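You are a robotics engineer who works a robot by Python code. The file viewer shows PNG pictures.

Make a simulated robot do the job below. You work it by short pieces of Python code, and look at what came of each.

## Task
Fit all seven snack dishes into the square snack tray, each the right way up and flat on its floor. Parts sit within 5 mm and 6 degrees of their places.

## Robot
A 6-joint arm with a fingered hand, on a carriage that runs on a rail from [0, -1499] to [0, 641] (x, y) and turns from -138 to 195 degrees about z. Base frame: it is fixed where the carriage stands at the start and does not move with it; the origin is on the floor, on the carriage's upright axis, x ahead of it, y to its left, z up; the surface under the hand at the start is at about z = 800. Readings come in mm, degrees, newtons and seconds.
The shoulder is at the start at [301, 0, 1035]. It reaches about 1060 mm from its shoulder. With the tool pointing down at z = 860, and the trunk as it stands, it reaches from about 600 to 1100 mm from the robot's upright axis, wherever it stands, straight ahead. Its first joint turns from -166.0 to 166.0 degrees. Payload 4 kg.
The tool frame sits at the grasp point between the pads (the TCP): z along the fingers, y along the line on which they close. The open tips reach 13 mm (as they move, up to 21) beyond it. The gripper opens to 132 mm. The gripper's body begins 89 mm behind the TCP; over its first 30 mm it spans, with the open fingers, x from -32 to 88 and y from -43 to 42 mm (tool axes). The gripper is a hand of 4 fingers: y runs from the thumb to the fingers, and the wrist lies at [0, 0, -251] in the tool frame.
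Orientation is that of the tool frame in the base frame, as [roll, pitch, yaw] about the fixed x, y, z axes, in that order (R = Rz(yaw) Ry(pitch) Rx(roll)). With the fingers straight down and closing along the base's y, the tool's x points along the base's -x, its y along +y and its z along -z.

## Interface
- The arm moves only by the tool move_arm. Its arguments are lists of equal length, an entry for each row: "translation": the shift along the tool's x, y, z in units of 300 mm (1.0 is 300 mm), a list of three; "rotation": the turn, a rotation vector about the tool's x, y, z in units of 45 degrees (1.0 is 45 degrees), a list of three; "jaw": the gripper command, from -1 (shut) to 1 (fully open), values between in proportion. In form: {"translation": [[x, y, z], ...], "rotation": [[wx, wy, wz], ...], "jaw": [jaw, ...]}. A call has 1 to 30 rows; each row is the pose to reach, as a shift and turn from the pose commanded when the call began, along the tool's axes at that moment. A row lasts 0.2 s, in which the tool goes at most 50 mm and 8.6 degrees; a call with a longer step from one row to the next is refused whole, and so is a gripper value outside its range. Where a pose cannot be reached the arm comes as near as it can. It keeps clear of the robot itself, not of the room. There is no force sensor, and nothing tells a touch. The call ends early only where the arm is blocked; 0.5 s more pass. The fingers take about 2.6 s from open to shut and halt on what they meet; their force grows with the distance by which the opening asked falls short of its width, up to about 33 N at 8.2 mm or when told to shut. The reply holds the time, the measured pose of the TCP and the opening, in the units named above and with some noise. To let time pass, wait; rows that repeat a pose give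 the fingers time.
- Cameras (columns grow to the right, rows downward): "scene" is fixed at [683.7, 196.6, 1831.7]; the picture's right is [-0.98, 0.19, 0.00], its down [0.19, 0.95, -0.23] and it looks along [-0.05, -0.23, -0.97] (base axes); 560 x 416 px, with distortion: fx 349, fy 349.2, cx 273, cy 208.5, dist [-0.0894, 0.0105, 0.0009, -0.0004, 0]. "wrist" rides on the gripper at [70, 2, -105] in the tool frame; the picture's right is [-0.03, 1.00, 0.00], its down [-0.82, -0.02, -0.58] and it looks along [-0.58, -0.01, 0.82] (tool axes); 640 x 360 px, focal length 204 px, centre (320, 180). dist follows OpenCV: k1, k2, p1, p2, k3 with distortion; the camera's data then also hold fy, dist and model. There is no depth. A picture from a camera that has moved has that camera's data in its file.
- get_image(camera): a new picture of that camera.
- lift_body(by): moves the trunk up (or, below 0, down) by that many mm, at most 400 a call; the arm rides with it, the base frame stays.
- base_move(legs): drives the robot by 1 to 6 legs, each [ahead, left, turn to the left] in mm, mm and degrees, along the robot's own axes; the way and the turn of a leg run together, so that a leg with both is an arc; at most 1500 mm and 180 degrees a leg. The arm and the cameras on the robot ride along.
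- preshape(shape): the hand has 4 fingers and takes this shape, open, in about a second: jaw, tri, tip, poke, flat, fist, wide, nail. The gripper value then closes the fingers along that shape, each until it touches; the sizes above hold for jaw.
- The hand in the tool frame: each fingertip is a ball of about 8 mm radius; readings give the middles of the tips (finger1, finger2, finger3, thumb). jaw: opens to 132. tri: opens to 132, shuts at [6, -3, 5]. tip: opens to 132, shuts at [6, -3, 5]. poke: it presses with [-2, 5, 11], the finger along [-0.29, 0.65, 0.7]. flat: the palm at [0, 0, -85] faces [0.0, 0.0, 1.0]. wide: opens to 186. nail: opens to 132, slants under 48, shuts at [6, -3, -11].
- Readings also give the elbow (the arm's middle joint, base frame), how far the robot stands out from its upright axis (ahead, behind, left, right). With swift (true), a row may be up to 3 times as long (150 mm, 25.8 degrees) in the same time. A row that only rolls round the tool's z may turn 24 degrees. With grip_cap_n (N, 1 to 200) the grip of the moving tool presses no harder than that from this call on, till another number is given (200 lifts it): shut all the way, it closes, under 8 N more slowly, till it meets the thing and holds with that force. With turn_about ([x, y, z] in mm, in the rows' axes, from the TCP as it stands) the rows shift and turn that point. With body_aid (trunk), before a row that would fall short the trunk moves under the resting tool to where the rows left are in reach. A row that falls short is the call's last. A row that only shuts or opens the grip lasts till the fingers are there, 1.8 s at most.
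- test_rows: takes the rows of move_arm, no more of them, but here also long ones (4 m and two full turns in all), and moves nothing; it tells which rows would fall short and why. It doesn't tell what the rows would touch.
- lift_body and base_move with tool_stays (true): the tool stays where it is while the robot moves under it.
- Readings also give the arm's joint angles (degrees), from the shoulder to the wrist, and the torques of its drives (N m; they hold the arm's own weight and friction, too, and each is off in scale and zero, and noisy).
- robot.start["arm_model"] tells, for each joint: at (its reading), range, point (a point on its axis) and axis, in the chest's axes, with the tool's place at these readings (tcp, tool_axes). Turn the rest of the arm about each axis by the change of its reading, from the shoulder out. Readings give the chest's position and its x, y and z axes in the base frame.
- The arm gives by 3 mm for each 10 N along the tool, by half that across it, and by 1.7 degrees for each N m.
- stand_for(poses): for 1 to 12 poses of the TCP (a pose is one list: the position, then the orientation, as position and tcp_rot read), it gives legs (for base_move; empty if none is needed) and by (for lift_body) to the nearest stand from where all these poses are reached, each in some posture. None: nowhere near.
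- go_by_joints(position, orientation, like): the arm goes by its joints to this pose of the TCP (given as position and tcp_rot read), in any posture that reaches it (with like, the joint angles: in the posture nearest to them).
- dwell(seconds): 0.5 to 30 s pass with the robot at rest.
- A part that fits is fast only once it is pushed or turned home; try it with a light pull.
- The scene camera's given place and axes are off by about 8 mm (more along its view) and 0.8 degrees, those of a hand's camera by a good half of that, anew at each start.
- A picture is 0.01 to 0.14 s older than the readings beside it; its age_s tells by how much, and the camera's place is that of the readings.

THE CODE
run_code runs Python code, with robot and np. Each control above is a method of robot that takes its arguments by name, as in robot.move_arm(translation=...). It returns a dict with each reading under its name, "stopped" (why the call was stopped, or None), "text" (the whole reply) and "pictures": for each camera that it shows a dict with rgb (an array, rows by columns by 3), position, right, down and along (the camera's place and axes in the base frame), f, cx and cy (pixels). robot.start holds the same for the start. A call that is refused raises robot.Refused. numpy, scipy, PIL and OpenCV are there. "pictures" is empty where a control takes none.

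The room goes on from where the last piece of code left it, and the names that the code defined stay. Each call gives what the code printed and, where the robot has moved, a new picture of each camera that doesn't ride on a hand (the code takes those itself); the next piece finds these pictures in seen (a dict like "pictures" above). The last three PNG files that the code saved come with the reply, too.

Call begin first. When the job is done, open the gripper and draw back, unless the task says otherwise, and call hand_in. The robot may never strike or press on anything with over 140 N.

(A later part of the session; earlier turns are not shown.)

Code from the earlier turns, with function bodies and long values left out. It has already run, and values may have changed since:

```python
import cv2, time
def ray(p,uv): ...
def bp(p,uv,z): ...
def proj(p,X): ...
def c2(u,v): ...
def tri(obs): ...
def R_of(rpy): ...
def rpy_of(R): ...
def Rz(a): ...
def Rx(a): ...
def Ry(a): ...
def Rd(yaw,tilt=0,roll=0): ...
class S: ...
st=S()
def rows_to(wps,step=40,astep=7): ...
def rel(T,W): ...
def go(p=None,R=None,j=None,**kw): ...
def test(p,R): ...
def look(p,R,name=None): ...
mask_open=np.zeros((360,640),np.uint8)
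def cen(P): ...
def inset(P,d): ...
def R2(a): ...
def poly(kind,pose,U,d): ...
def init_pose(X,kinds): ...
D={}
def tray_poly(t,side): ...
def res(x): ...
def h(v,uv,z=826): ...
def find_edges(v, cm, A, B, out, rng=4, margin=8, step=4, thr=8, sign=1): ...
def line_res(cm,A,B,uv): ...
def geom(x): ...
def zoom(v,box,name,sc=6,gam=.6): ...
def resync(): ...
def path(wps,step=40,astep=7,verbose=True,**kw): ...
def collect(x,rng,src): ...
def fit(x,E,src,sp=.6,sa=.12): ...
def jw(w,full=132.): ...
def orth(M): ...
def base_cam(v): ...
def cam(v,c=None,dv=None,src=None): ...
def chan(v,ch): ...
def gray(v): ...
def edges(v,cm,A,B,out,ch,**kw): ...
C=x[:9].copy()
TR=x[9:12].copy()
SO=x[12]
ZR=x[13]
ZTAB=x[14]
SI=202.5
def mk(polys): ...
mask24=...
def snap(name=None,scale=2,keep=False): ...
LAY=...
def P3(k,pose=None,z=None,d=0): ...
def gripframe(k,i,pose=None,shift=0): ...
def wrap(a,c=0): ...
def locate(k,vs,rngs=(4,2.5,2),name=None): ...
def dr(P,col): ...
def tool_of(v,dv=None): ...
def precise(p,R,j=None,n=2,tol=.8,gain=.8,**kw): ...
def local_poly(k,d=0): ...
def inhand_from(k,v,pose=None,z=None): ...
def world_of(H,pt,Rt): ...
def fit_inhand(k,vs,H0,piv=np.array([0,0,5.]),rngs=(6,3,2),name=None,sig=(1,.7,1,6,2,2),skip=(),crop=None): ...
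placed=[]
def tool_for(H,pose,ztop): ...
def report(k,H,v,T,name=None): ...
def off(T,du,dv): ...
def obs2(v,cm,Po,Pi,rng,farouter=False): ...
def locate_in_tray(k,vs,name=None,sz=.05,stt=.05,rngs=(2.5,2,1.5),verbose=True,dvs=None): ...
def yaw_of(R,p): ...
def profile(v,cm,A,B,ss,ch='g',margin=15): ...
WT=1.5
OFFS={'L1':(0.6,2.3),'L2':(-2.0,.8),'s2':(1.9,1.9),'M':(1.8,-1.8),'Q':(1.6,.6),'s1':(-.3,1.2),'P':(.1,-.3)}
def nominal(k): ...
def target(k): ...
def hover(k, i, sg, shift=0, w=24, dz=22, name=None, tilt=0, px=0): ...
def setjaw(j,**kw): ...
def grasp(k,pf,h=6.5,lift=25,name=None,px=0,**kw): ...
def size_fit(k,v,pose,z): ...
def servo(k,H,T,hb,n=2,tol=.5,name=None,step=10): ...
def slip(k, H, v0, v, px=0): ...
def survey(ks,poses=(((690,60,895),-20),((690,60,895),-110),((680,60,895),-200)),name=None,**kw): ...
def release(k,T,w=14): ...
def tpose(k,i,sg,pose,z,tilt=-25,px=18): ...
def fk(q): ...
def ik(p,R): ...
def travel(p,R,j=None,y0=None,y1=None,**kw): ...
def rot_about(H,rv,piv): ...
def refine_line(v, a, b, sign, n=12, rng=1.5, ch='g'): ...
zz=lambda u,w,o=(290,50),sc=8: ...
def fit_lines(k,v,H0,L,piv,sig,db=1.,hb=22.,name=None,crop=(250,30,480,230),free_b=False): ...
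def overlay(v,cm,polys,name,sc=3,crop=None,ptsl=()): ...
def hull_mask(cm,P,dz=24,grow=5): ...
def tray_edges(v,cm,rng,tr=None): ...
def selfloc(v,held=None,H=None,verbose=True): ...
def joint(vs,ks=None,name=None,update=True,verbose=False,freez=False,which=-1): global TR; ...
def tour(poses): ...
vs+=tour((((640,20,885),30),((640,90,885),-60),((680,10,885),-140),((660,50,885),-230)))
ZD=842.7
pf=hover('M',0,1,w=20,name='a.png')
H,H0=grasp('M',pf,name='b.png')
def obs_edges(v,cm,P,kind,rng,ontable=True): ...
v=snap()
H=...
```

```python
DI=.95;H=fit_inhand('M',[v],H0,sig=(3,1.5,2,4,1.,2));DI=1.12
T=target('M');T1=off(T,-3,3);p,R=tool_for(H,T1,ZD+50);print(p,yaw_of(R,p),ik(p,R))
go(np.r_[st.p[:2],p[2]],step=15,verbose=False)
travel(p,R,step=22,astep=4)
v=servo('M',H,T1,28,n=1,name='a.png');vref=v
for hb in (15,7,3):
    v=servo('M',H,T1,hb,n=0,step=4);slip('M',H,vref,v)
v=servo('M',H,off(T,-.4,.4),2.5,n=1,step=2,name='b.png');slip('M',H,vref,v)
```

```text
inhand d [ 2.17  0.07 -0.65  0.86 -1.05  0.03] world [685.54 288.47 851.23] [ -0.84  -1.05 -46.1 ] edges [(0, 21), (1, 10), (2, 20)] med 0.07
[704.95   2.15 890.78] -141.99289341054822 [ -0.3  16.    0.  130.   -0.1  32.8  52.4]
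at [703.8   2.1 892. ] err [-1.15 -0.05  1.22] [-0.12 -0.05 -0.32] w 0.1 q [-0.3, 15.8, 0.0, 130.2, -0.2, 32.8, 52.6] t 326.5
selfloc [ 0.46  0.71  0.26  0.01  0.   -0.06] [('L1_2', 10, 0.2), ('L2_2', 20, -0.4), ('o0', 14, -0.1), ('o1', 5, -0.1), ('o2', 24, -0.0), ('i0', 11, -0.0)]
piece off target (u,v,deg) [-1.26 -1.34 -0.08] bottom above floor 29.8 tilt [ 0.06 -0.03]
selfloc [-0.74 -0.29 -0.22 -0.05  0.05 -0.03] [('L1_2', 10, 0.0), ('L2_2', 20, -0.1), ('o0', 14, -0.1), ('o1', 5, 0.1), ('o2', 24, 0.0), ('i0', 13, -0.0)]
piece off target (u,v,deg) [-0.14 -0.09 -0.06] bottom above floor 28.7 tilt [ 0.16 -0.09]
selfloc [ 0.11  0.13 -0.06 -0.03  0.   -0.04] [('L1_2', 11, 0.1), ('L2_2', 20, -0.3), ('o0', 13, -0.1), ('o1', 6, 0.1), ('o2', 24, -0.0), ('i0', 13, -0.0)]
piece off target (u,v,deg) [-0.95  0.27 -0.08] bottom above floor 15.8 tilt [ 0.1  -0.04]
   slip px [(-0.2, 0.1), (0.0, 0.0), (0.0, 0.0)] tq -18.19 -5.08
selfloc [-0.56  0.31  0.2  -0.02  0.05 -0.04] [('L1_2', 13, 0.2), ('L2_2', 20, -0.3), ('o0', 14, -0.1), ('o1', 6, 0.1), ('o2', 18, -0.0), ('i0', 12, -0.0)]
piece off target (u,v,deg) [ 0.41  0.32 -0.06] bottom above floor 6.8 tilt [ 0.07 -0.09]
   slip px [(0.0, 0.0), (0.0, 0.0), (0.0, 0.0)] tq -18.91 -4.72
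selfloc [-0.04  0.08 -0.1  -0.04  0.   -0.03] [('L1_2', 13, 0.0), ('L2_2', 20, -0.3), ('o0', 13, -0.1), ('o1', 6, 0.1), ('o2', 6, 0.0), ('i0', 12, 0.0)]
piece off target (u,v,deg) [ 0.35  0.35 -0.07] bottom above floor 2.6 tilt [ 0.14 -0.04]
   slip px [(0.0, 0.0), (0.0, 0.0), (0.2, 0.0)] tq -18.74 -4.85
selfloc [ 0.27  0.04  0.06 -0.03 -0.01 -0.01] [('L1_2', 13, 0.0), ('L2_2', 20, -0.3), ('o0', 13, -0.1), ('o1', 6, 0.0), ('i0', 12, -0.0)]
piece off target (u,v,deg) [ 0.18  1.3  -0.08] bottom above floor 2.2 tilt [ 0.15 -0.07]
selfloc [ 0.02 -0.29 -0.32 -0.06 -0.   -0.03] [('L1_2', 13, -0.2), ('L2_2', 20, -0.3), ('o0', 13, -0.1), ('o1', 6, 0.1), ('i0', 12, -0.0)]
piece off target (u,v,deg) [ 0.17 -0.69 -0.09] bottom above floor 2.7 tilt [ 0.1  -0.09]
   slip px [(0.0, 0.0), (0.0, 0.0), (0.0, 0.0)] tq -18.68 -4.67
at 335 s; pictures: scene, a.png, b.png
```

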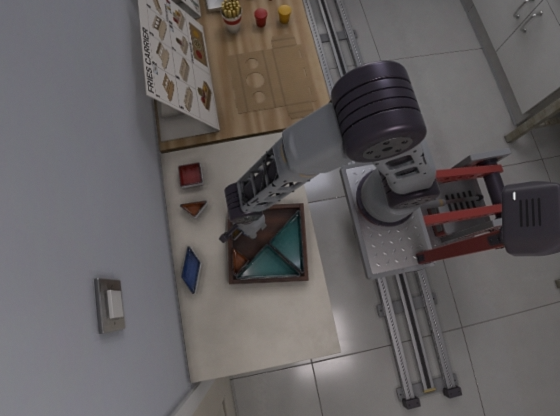

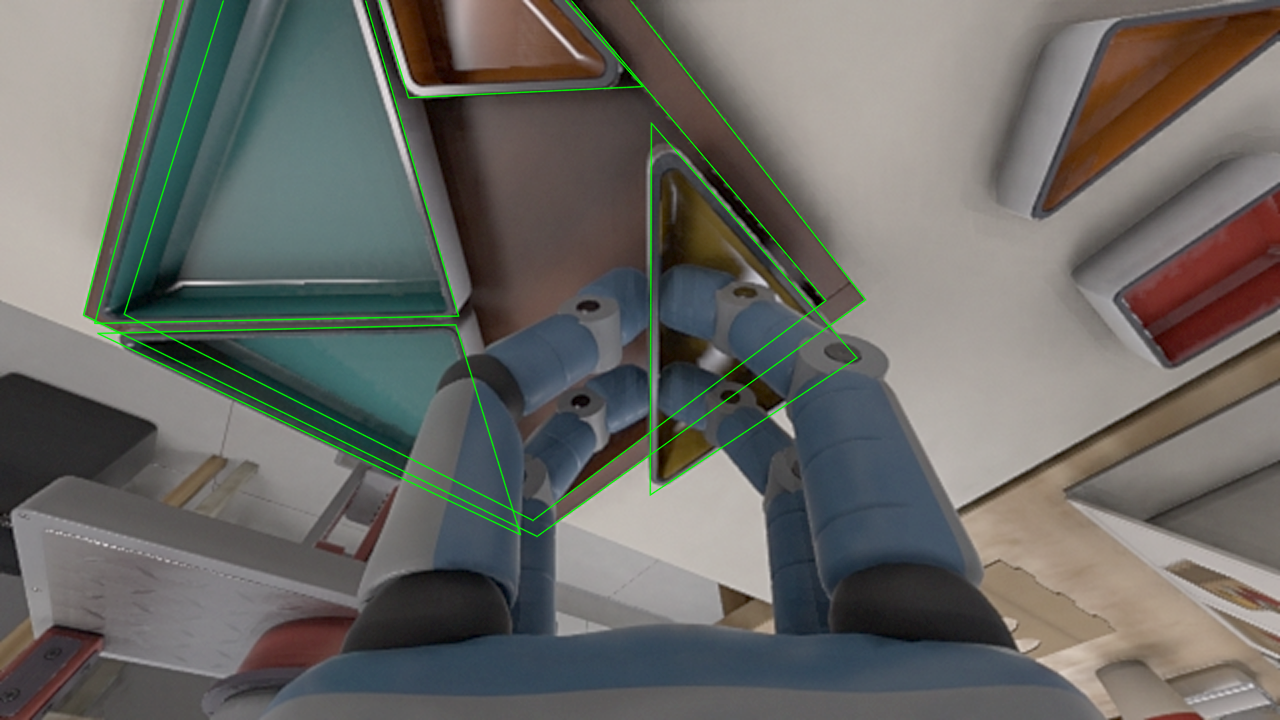

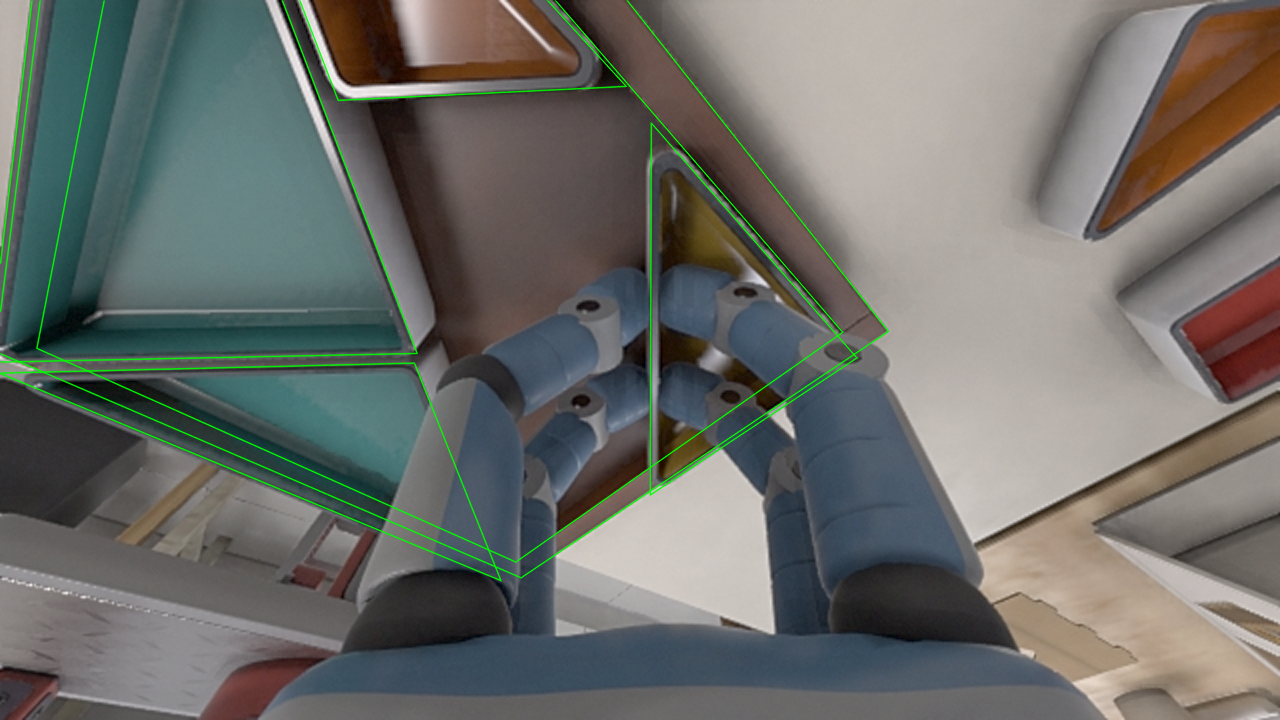

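```python
go(st.p+[0,0,-2.8]);v=snap();report('M',H,v,T);slip('M',H,vref,v)
release('M',T,w=12)
vs=tour((((700,20,888),-130),((690,20,885),-60),((670,30,885),-20),((720,10,888),60),((720,10,888),-200)))
q=joint(vs,name='a.png',verbose=True,which=1)
```

```text
at [707.6  -0.5 841.4] err [0.45 0.3  0.92] [-0.04  0.01 -0.02] w 0.1 q [0.1, 22.4, 0.0, 131.3, -0.4, 25.0, 52.3] t 335.5
selfloc [ 0.2  -0.22 -0.51 -0.07 -0.02 -0.04] [('L1_2', 13, -0.2), ('L2_2', 20, -0.3), ('o0', 13, -0.1), ('o1', 6, 0.1), ('i0', 12, -0.0)]
piece off target (u,v,deg) [-0.24 -0.28 -0.05] bottom above floor 0.3 tilt [ 0.14 -0.07]
   slip px [(0.0, 0.0), (0.0, 0.0), (0.2, 0.0)] tq -19.01 -4.87
at [707.4  -0.6 841.7] err [0.25 0.2  1.22] [-0.12 -0.05 -0.02] w 12.2 q [0.1, 22.4, 0.0, 131.3, -0.5, 25.0, 52.4] t 337.4
at [708.4  -1.2 881.3] err [ 1.25 -0.4   1.82] [-0.12 -0.05 -0.02] w 12.3 q [0.1, 17.4, 0.0, 130.0, -0.4, 31.3, 52.2] t 339.6
tray [662.73  58.24  -8.29] moved [ 0.14  0.03 -0.  ] z 842.86 wt 1.45
L1 from nominal [0.7 1.9] |2.0| 0.05 deg dz -0.0 sd [0.25 0.24 0.1 ] [(0, 'o', 2, 0.1), (2, 'o', 1, 0.1), (3, 'o', 2, 0.0), (4, 'o', 2, 0.2)]
L2 from nominal [-1.9   1.75] |2.6| -0.15 deg dz -0.0 sd [0.26 0.25 0.12] [(0, 'o', 1, 0.1), (0, 'o', 2, 0.1), (3, 'o', 1, 0.1), (4, 'o', 1, 0.2), (4, 'o', 2, -0.9)]
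s2 from nominal [1.65 0.9 ] |1.9| 1.50 deg dz 0.0 sd [0.24 0.26 0.2 ] [(1, 'o', 1, 0.0), (1, 'o', 2, 0.0), (2, 'o', 2, -0.0), (3, 'o', 2, -0.0), (4, 'o', 0, -0.1)]
M from nominal [ 1.83 -1.29] |2.2| 0.26 deg dz 0.0 sd [0.25 0.26 0.14] [(0, 'o', 0, 0.1), (1, 'o', 0, 0.0), (2, 'o', 0, 0.1), (4, 'o', 2, -0.0)]
at 360 s; pictures: scene, a.png
```

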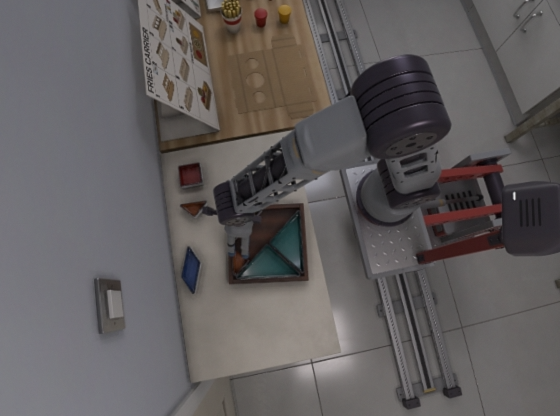

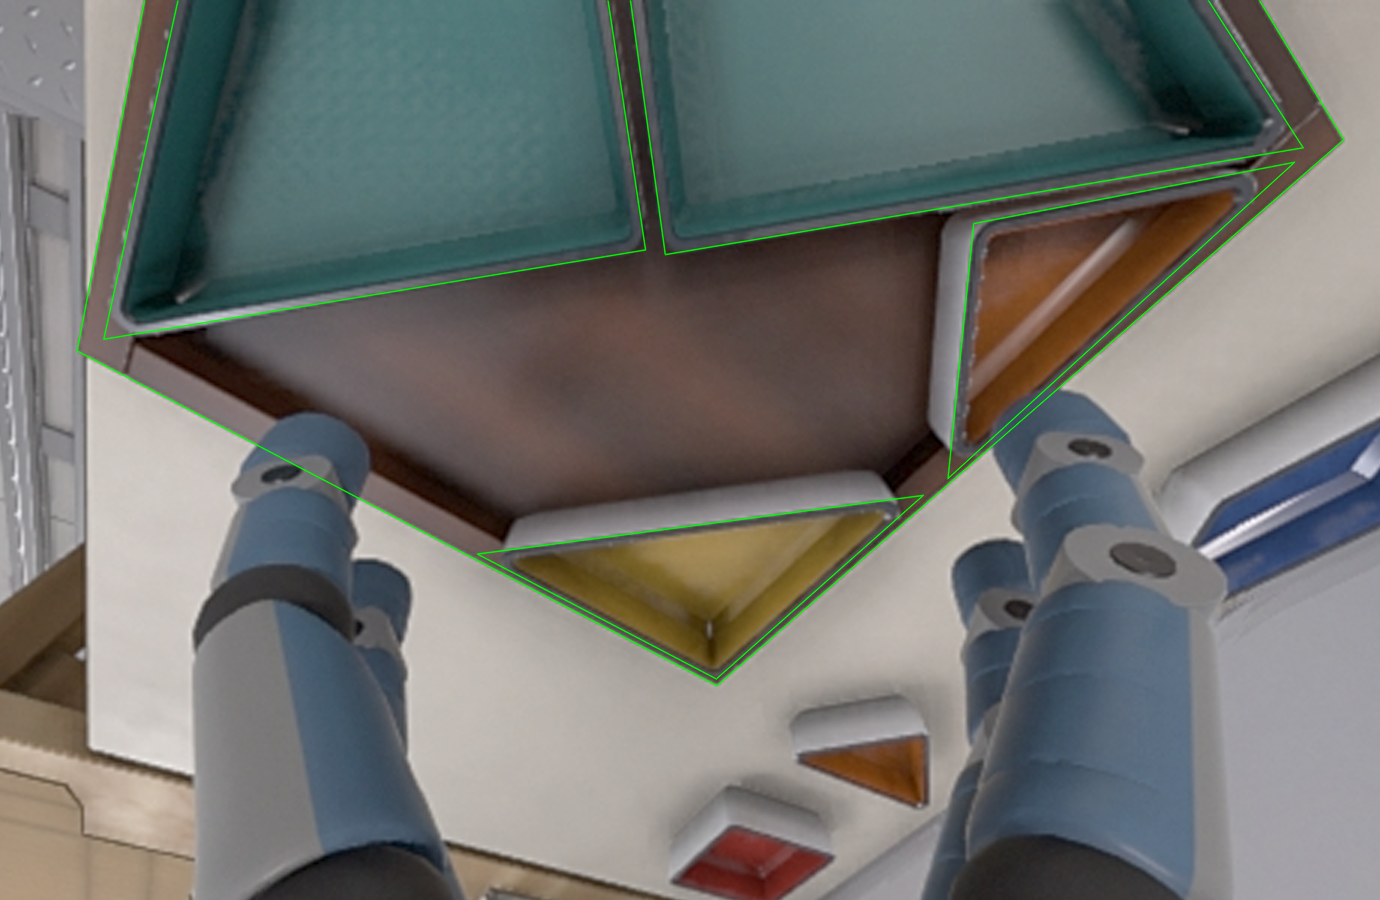

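```python
LAY['Q']=((1,0),135);OFFS['Q']=(1.15,.2)
print(gripframe('Q',2),gripframe('Q',2,target('Q')))
setjaw(jw(20),verbose=False)
travel((760,-110,895),Rd(-91))
pf=hover('Q',2,1,w=20,name='a.png')
def grasp(k,pf,h=6.5,lift=25,name=None,px=0,**kw):
    global DI
    p,R=pf(D[k]['z']-h);v2=precise(p,R,step=10,n=1);D[k]['pose']=locate(k,[v2])
    r=setjaw(-1,**kw);print(r['fingertips']);v3=snap();D[k]['pose']=locate(k,[v3])
    H0=inhand_from(k,v3);go(st.p+[0,0,10],step=4,verbose=False);r=go(st.p+[0,0,lift-10],step=8);print(r['fingertips'])
    v=snap();DI=.95
    try: H=fit_inhand(k,[v],H0,piv=np.array([px,0,5.]),name=name,sig=(1.5,1.5,1.5,4,1.2,2),crop=(230,30,530,280))
    finally: DI=1.12
    return H,H0,v
```

```text
(array([ 821.44, -191.47]), np.float64(179.47148867263505)) (array([686.87,  31.7 ]), np.float64(-143.28606055960896))
at [ 760.  -111.6  895.6] err [ 0.  -1.6  0.6] [ 0.2 -0.1  0.1] w 19.8 q [13.7, 22.7, 0.0, 117.5, 0.4, 39.7, -13.1] t 367.1
at [ 821.1 -192.1  886.8] err [-0.34 -0.63 -0.18] [0.3  0.4  0.13] w 19.8 q [20.3, 32.1, 0.0, 102.2, 0.3, 46.2, -20.1] t 368.2
precise [ 821.97 -189.66  851.93] err [ 0.53  1.81 -0.05] [ 0.12 -0.19  0.02] w 19.8 n 1
Q [ 854.09 -191.43   89.73] change [0.13 0.34 0.26] edges [(0, 5), (1, 19)] med 0.07740626982073191
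at 370 s; pictures: scene, a.png
```

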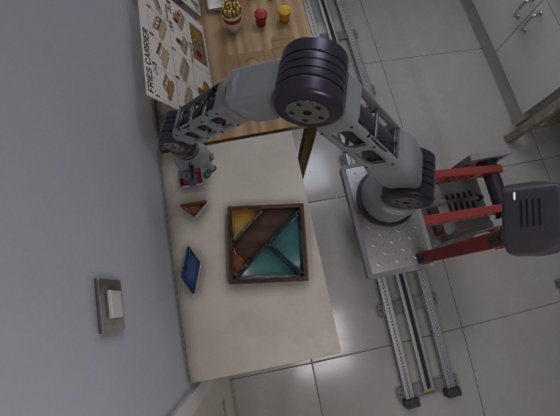

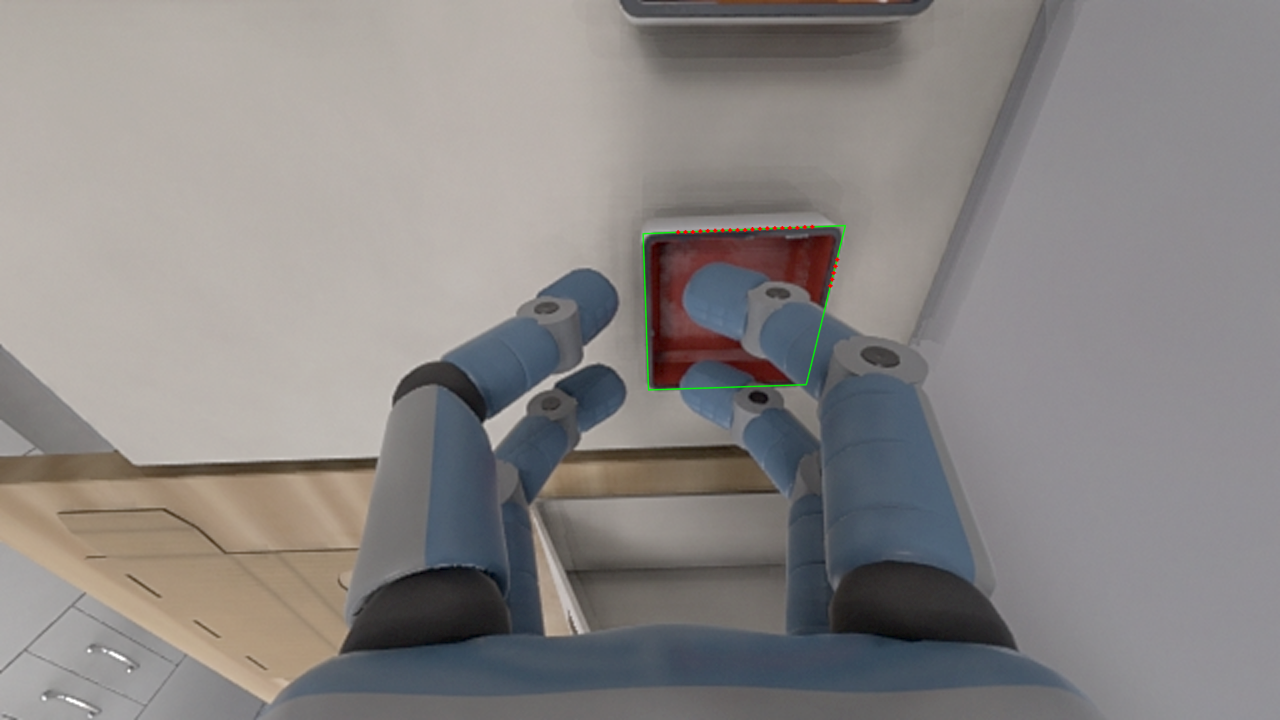

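```python
H,H0,v=grasp('Q',pf,name='a.png');print(H[0],rpy_of(H[1]))
zoom(v,(290,90,450,250),'b.png',8,.7)
```

```text
precise [ 822.35 -191.66  823.09] err [ 0.78 -0.39 -0.38] [-0.3  -0.1   0.22] w 19.8 n 1
Q [ 853.62 -191.93   89.28] change [-0.47 -0.5  -0.46] edges [(0, 3), (1, 7)] med 0.05327505660289267
at [ 822.2 -191.8  823. ] err [ 0.63 -0.53 -0.48] [-0.3  -0.1   0.27] w 0.0 q [20.0, 37.8, 0.0, 104.1, -0.5, 38.0, -19.7] t 374.3
[[17.2, 6.8, 4.4], [-17.8, 6.6, 5.6], [-17.7, -6.1, 4.4], [17.8, -5.1, 4.2]]
Q [ 855.95 -192.39   89.4 ] change [ 2.33 -0.46  0.12] edges [(0, 5), (1, 14)] med 0.06109247283505914
at [ 822.5 -190.9  849.1] err [0.93 0.37 0.62] [-0.3  -0.1   0.27] w 0.0 q [20.0, 35.3, 0.0, 103.6, -0.5, 40.8, -19.7] t 376.5
[[17.5, 7.6, 4.0], [-17.8, 6.6, 5.6], [-17.7, -6.1, 4.4], [18.6, -5.1, 4.6]]
inhand d [-0.18 -0.09 -0.01  0.96  0.14  0.07] world [ 855.81 -192.09  850.28] [ 1.09 -0.11 89.27] edges [(0, 5), (1, 14)] med 0.06
[-1.06 33.65 -1.46] [-178.94    0.43    0.75]
at 377 s; pictures: scene, a.png, b.png
```

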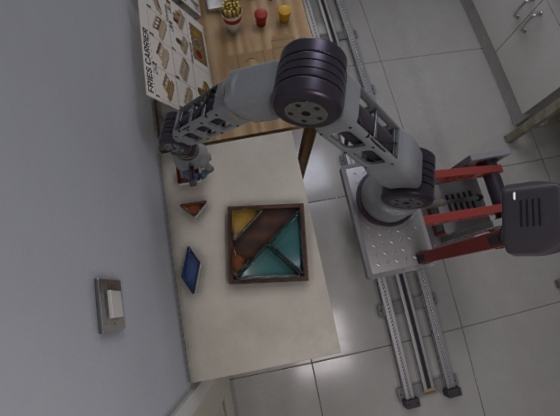

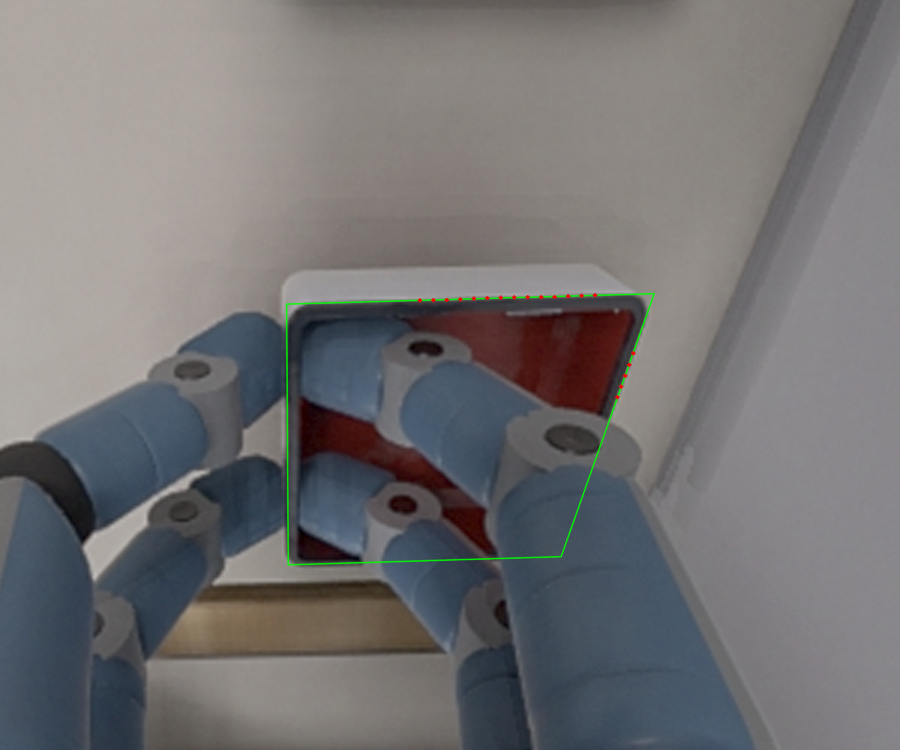

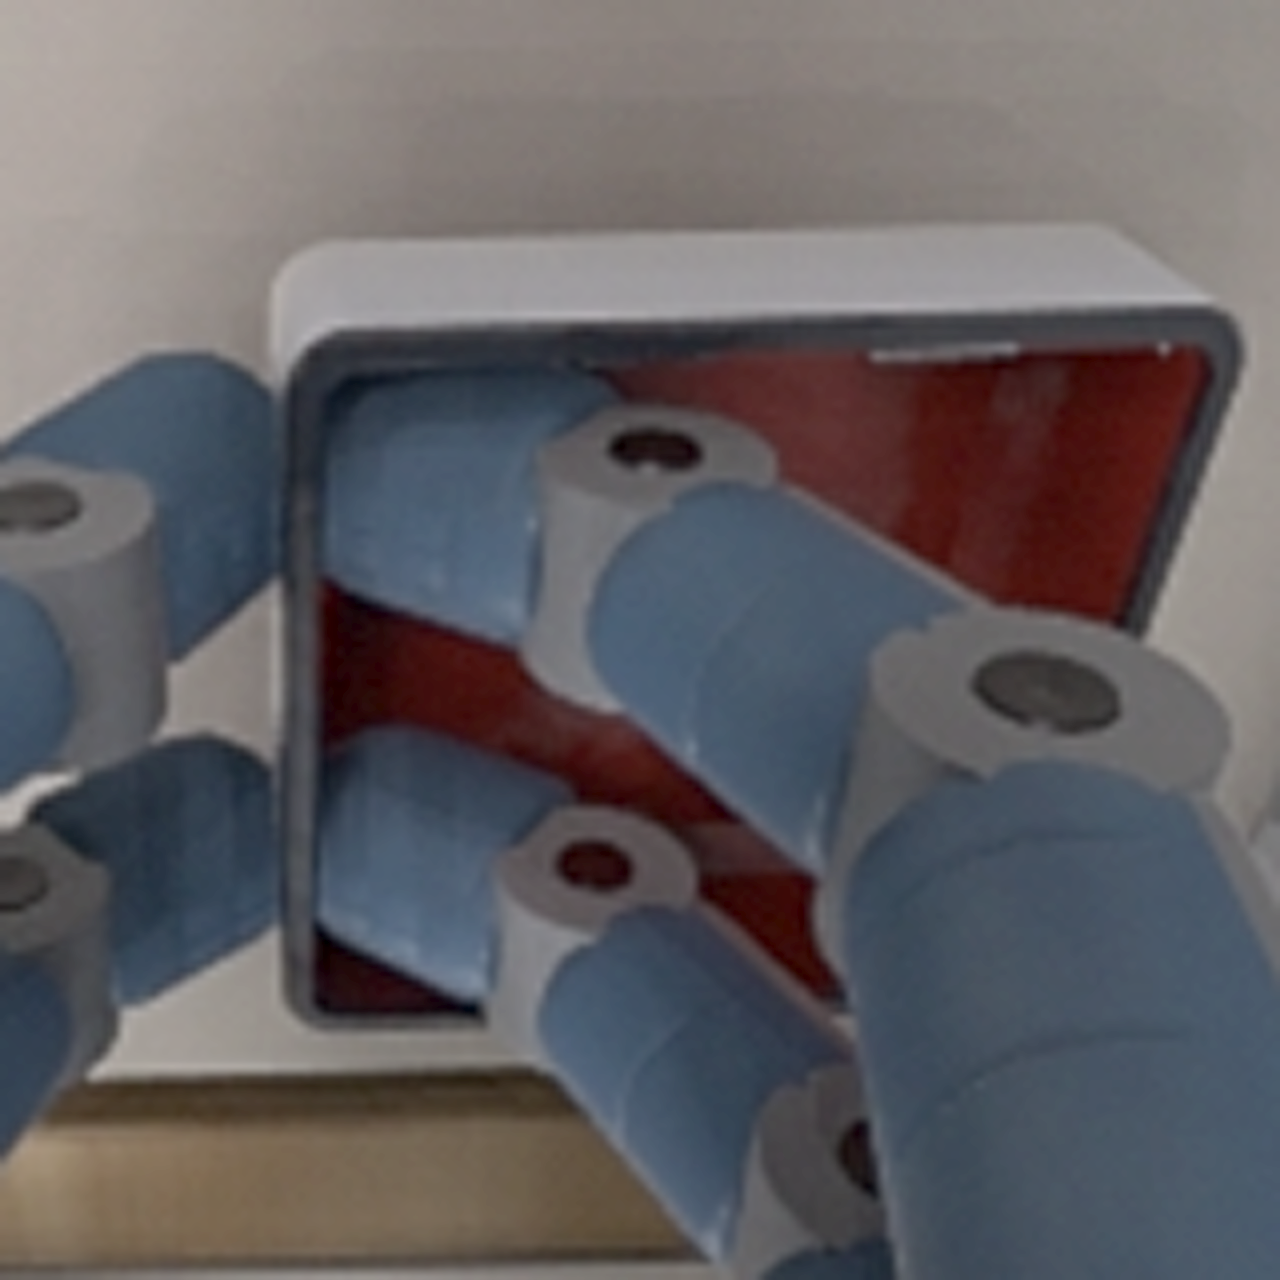

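```python
z2=lambda u,w:zz(u,w,(290,90))
L=[(1,'t',refine_line(v,z2(380,329),z2(1150,306),-1,n=16)),(0,'t',refine_line(v,z2(1232,395),z2(1153,615),-1,n=8)),(3,'t',refine_line(v,z2(345,1030),z2(465,1027),1,n=6)),
   (2,'t',np.r_[refine_line(v,z2(284,630),z2(284,720),1,n=4),refine_line(v,z2(285,945),z2(287,985),1,n=3)]),(1,'b',refine_line(v,z2(380,241),z2(1060,224),1,n=10))]
H,q=fit_lines('Q',v,H,L,np.array([0,0,5.]),(1.5,1.5,1.5,3,1.5,2),db=.53,hb=22.1)
print(H[0],rpy_of(H[1]))
T=target('Q');T1=off(T,-3,-3);p,R=tool_for(H,T1,ZD+50);print(p,yaw_of(R,p),ik(p,R))
go(np.r_[st.p[0]-15,st.p[1]+10,p[2]],step=15,verbose=False)
travel(p,R,step=22,astep=4)
v=servo('Q',H,T1,29,n=2,name='a.png');vref=v
```

```text
[-0.27 -0.25  0.08 -0.68 -1.16  0.05  0.73 22.07] world [ 855.47 -192.25  850.62] [ 0.39  1.04 89.22] [np.float64(0.18), np.float64(0.17), np.float64(0.56), np.float64(0.2), np.float64(0.19)]
[-1.22 33.32 -1.81] [-179.63   -0.72    0.79]
[682.36  29.31 890.69] -52.49237272655088 [ -3.9  14.4   0.  132.5   1.5  33.1 -34.9]
at [681.7  27.4 888.3] err [-0.66 -1.91 -2.39] [-0.24  0.29  0.19] w 0.0 q [-3.8, 14.7, 0.0, 132.6, 1.2, 33.0, -34.9] t 381.1
selfloc [-0.27 -0.49 -0.01 -0.04  0.02 -0.05] [('s2_1', 8, 0.2), ('o0', 15, -0.1), ('o2', 14, 0.0), ('o3', 13, -0.0), ('i0', 13, 0.1)]
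piece off target (u,v,deg) [ 0.49 -0.11  0.02] bottom above floor 27.0 tilt [ 0.25 -0.06]
selfloc [-0.39 -0.08  0.55 -0.01  0.02 -0.04] [('s2_1', 8, 0.4), ('o0', 15, -0.0), ('o2', 14, 0.0), ('o3', 14, -0.1), ('i0', 13, 0.1)]
piece off target (u,v,deg) [ 0.51 -0.12  0.04] bottom above floor 28.9 tilt [-0.06  0.31]
selfloc [-0.62 -0.17  0.38 -0.02  0.03 -0.06] [('s2_1', 8, 0.4), ('o0', 15, -0.1), ('o2', 14, 0.0), ('o3', 14, -0.1), ('i0', 13, 0.1)]
piece off target (u,v,deg) [-0.48 -0.03  0.05] bottom above floor 29.6 tilt [-0.04  0.31]
at 384 s; pictures: scene, a.png
```

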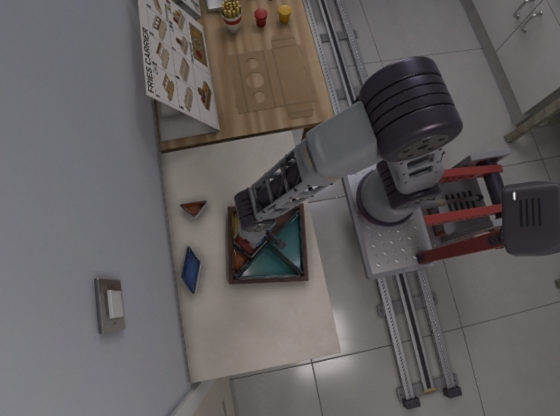

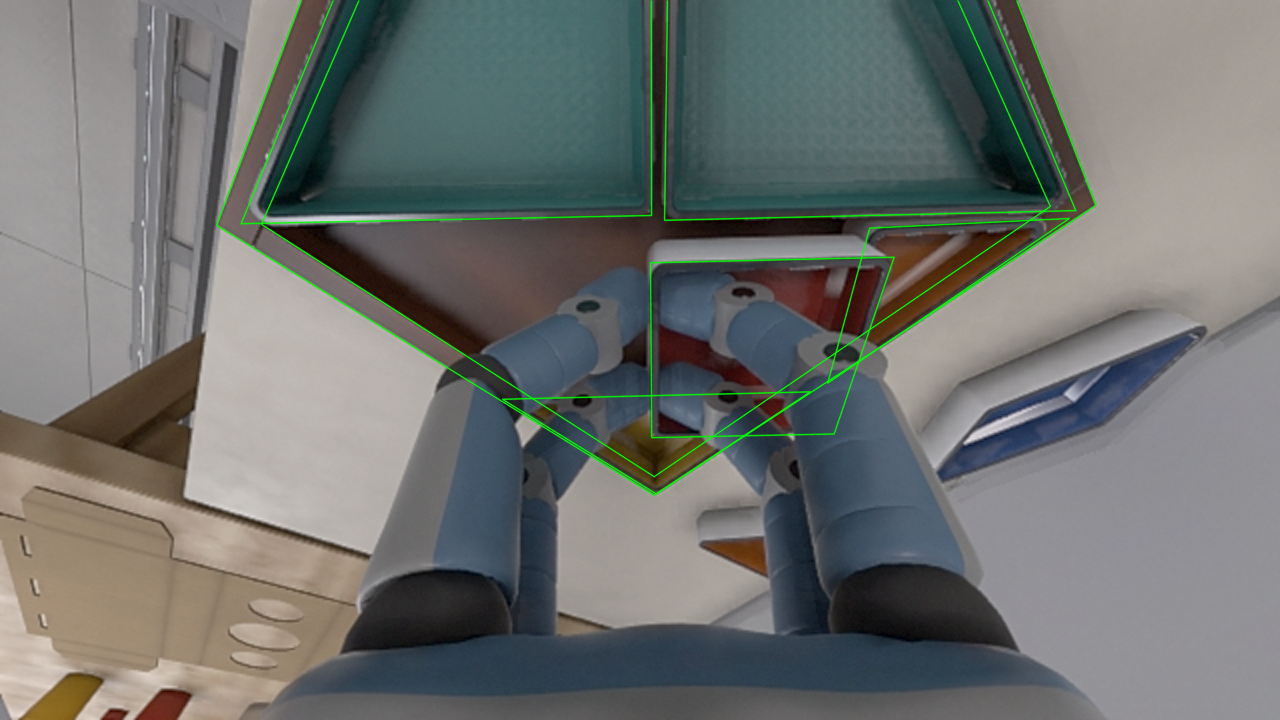

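```python
def descend(k,H,T1,vref,hbs,step=3):
    for hb in hbs:
        v=servo(k,H,T1,hb,n=0,step=step);slip(k,H,vref,v)
        z=world_of(H,*tool_of(v))[0][2]-ZD
        if z-hb>2.3: print('HELD UP',z,hb);return v,False
    return v,True
v,ok=descend('Q',H,T1,vref,(25,22,19,13,7,3))
if ok: v=servo('Q',H,T,2.5,n=1,step=2,name='a.png');slip('Q',H,vref,v)
```

```text
selfloc [ 0.03  0.23  0.1   0.04 -0.02 -0.05] [('s2_1', 8, 0.4), ('o0', 15, -0.1), ('o2', 14, 0.0), ('o3', 13, -0.0), ('i0', 13, 0.1)]
piece off target (u,v,deg) [-0.54 -0.14  0.08] bottom above floor 26.1 tilt [-0.1   0.32]
   slip px [(0.0, 0.0), (0.0, 0.0), None, None] tq -17.16 -4.96
selfloc [ 0.13  0.07  0.33  0.01 -0.04 -0.03] [('s2_1', 8, 0.5), ('o0', 15, -0.1), ('o2', 14, -0.0), ('o3', 13, 0.0), ('i0', 13, 0.1)]
piece off target (u,v,deg) [-0.56 -0.12  0.07] bottom above floor 22.8 tilt [-0.09  0.32]
   slip px [(0.0, 0.0), (0.0, 0.0), None, None] tq -17.29 -4.85
selfloc [-0.35  0.1   0.48  0.02  0.01 -0.02] [('s2_1', 8, 0.4), ('o0', 15, -0.1), ('o2', 14, 0.0), ('o3', 14, -0.1), ('i0', 13, 0.1)]
piece off target (u,v,deg) [-0.38 -0.07  0.06] bottom above floor 20.4 tilt [-0.06  0.29]
   slip px [(0.0, -0.1), (0.1, 0.0), None, None] tq -17.3 -4.76
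selfloc [-0.46  0.14 -0.5   0.03  0.02 -0.08] [('s2_1', 8, 0.3), ('o0', 14, -0.1), ('o2', 14, 0.0), ('o3', 14, -0.0), ('i0', 13, 0.2)]
piece off target (u,v,deg) [-1.3  -0.03  0.04] bottom above floor 13.7 tilt [-0.07  0.29]
   slip px [(0.0, 0.0), (0.1, 0.0), None, None] tq -17.26 -4.79
selfloc [-0.53  0.08  0.07  0.02  0.01 -0.06] [('s2_1', 8, 0.4), ('o0', 14, -0.1), ('o2', 14, 0.0), ('o3', 14, -0.1), ('i0', 12, 0.1)]
piece off target (u,v,deg) [-1.18  0.07  0.04] bottom above floor 8.2 tilt [-0.02  0.27]
   slip px [(0.0, 0.0), (0.1, 0.0), None, None] tq -17.66 -4.73
selfloc [-0.02  0.32  0.22  0.04 -0.03 -0.05] [('s2_1', 8, 0.4), ('s2_2', 3, -0.0), ('o0', 14, -0.1), ('o2', 13, -0.0), ('o3', 11, -0.0), ('i0', 12, 0.2)]
piece off target (u,v,deg) [-0.23 -0.06  0.06] bottom above floor 4.4 tilt [-0.1   0.31]
   slip px [(0.0, 0.0), (0.2, 0.0), None, None] tq -17.63 -4.36
selfloc [-0.06  1.06 -0.08  0.07 -0.03 -0.02] [('s2_1', 8, 0.2), ('o0', 15, -0.1), ('o2', 14, -0.0), ('o3', 14, -0.1), ('i0', 13, 0.2)]
piece off target (u,v,deg) [-0.92 -0.33  0.06] bottom above floor 3.6 tilt [-0.11  0.26]
selfloc [ 0.1  -0.01 -0.34  0.01 -0.02 -0.02] [('s2_1', 8, 0.2), ('o0', 15, -0.1), ('o2', 13, 0.0), ('o3', 14, -0.1), ('i0', 13, 0.2)]
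piece off target (u,v,deg) [-0.1  -0.43  0.06] bottom above floor 3.1 tilt [ 0.24 -0.08]
   slip px [(0.0, 0.0), (0.4, 0.1), None, None] tq -18.04 -4.61
at 394 s; pictures: scene, a.png
```

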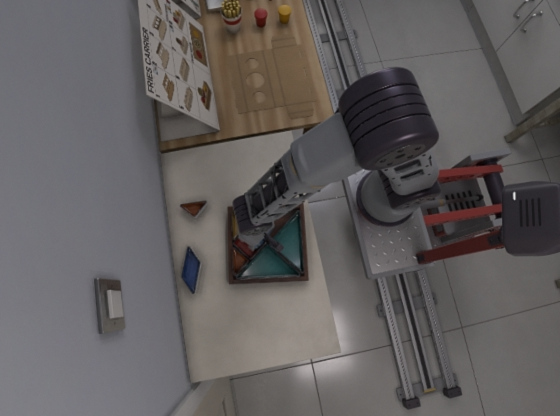

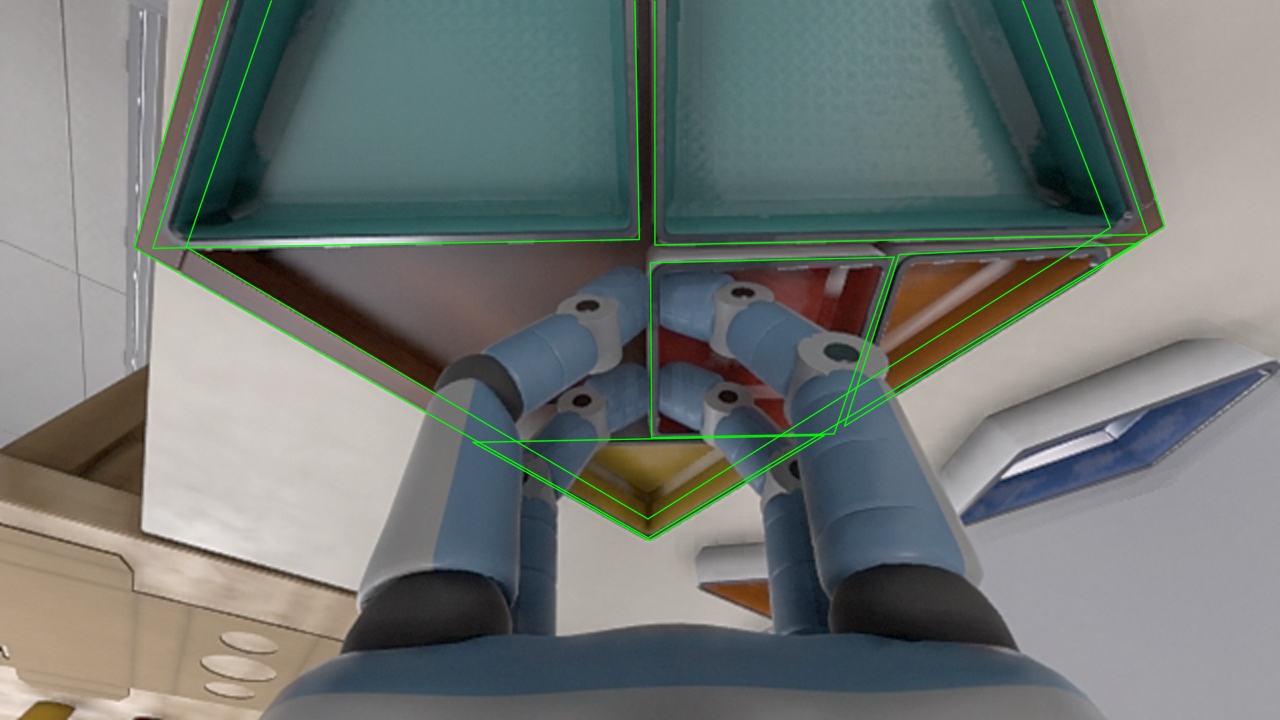

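```python
go(st.p+np.r_[R2(TR[2])@[.5,.7],-3.2]);v=snap();report('Q',H,v,T);slip('Q',H,vref,v)
release('Q',T,w=12)
vs=tour((((690,30,888),-60),((670,30,885),0),((680,20,888),60),((700,20,888),-130),((690,10,888),-200)))
q=joint(vs,name='a.png',verbose=True,which=1)
```

```text
at [686.2  33.  840.5] err [-0.15  0.54  0.51] [-0.04  0.19 -0.01] w 0.0 q [-4.4, 21.4, 0.0, 133.4, 1.6, 25.5, -34.6] t 394.1
selfloc [-0.12 -0.28 -0.56 -0.02 -0.   -0.08] [('s2_1', 8, 0.2), ('M_0', 2, 0.4), ('o0', 15, -0.1), ('o2', 13, 0.0), ('o3', 14, -0.0), ('i0', 13, 0.2)]
piece off target (u,v,deg) [0.1  0.61 0.  ] bottom above floor 0.1 tilt [ 0.22 -0.06]
   slip px [(1.0, 1.0), (0.4, -0.8), None, None] tq -18.02 -4.58
at [686.2  33.1 840.7] err [-0.15  0.64  0.71] [-0.04  0.19  0.19] w 13.3 q [-4.4, 21.4, 0.0, 133.4, 1.7, 25.5, -34.8] t 396.0
at [686.4  34.6 879.4] err [0.05 2.14 0.41] [-0.04  0.19  0.19] w 13.2 q [-4.5, 16.5, 0.0, 132.1, 1.4, 31.8, -34.3] t 398.1
tray [662.9   58.25  -8.31] moved [ 0.16  0.01 -0.02] z 842.58 wt 1.31
L1 from nominal [1.06 1.74] |2.0| 0.05 deg dz -0.0 sd [0.24 0.24 0.1 ] [(1, 'o', 1, 0.1), (2, 'o', 1, 0.4), (2, 'o', 2, 0.4), (3, 'o', 2, -0.0), (4, 'o', 2, 0.5)]
L2 from nominal [-1.99  1.92] |2.8| -0.06 deg dz 0.0 sd [0.25 0.25 0.11] [(2, 'o', 1, 0.1), (3, 'o', 1, 0.3), (3, 'o', 2, 0.1), (4, 'o', 1, -0.2)]
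s2 from nominal [1.59 0.97] |1.9| 1.19 deg dz 0.0 sd [0.25 0.26 0.28] [(0, 'o', 1, -0.0), (0, 'o', 2, 0.0), (1, 'o', 2, 0.1), (2, 'o', 2, -0.1)]
M from nominal [ 1.94 -1.26] |2.3| 0.35 deg dz 0.0 sd [0.29 0.27 0.15] [(0, 'o', 0, 0.0), (1, 'o', 0, 0.1), (3, 'o', 0, 0.1)]
Q from nominal [0.09 0.95] |0.9| -0.10 deg dz -0.0 sd [0.23 0.23 0.24] [(0, 'o', 1, 0.2), (1, 'o', 2, 0.0), (2, 'o', 2, 0.1), (4, 'o', 3, 0.2)]
at 416 s; pictures: scene, a.png
```

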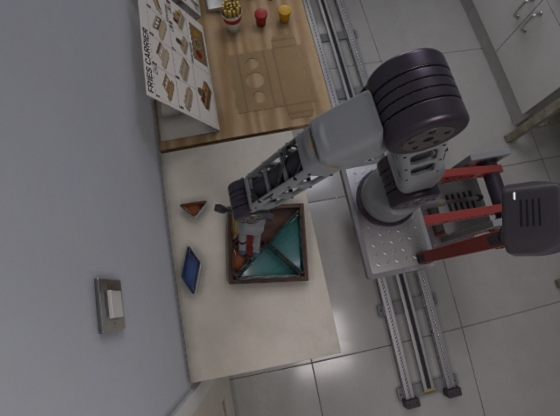

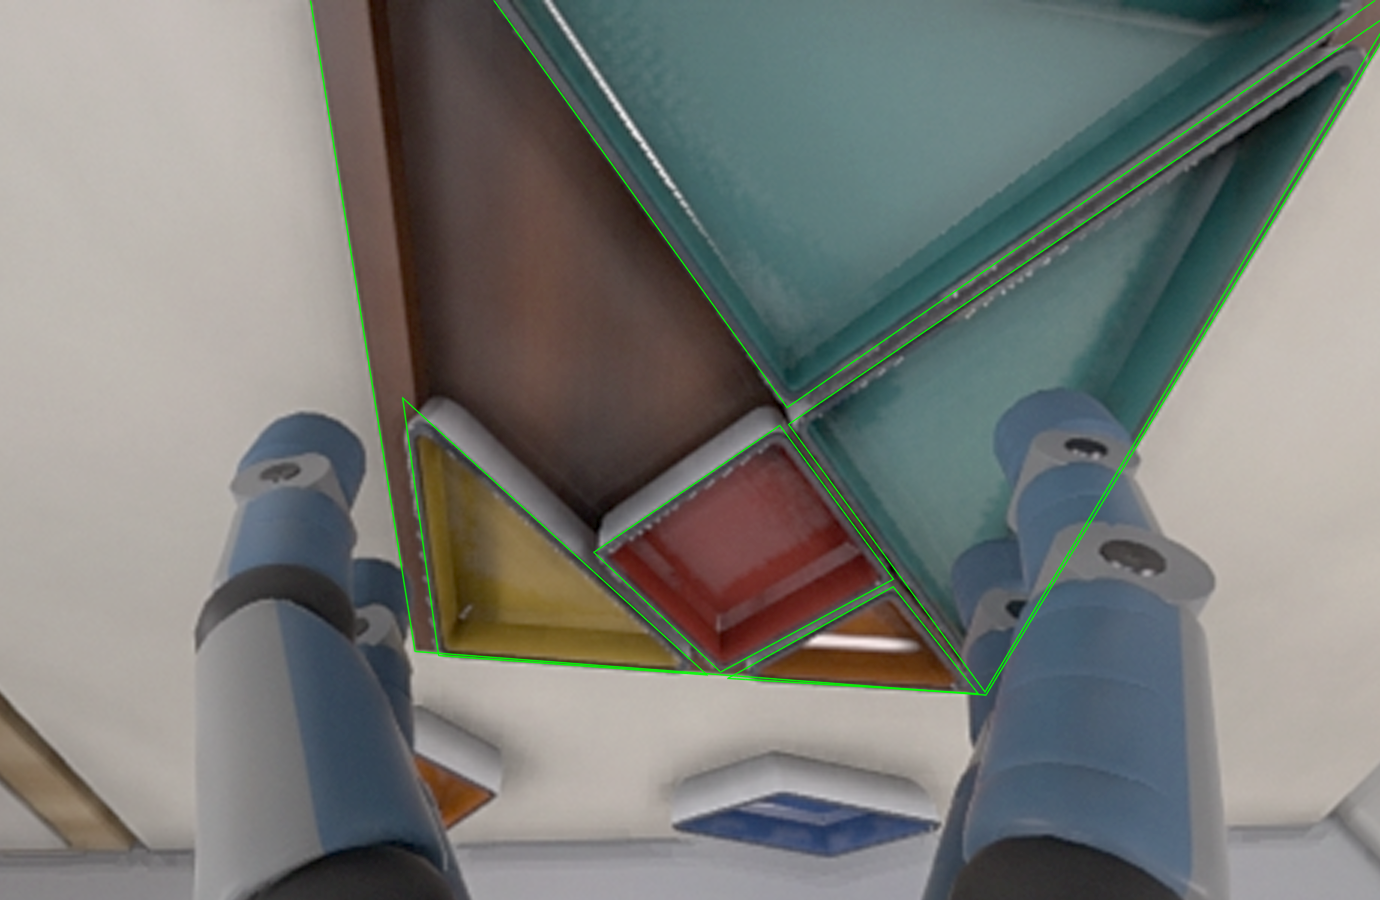

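```python
setjaw(jw(50),verbose=False)
ps=D['s1']['pose'];c_=ps[:2]+R2(ps[2])@[0,.7];R=Rd(ps[2])
travel((790,-70,895),R,y0=-200)
go(np.r_[c_,880],R,verbose=False)
v=precise(np.r_[c_,852],R,n=1,step=15);zoom(v,(0,0,640,360),'a.png',2,.75)
v['mask']=cv2.dilate(mask24|mask_open,np.ones((3,3),np.uint8));v['mask'][100:200,292:362]=0
locate('s1',[v],name='b.png')
```

```text
at [790.8 -69.5 894.4] err [ 0.8  0.5 -0.6] [0.21 0.19 0.15] w 50.2 q [8.1, 25.3, 0.0, 113.4, 0.2, 41.7, -96.3] t 425.6
precise [857.1  -87.75 852.7 ] err [-0.21 -1.03  0.7 ] [ 0.08  0.23 -0.01] w 50.2 n 1
s1 [857.2  -87.35  -2.25] change [-0.09  0.07 -0.1 ] edges [(0, 29), (1, 12), (2, 18)] med 0.09303384446456447
at 429 s; pictures: scene, a.png, b.png
```

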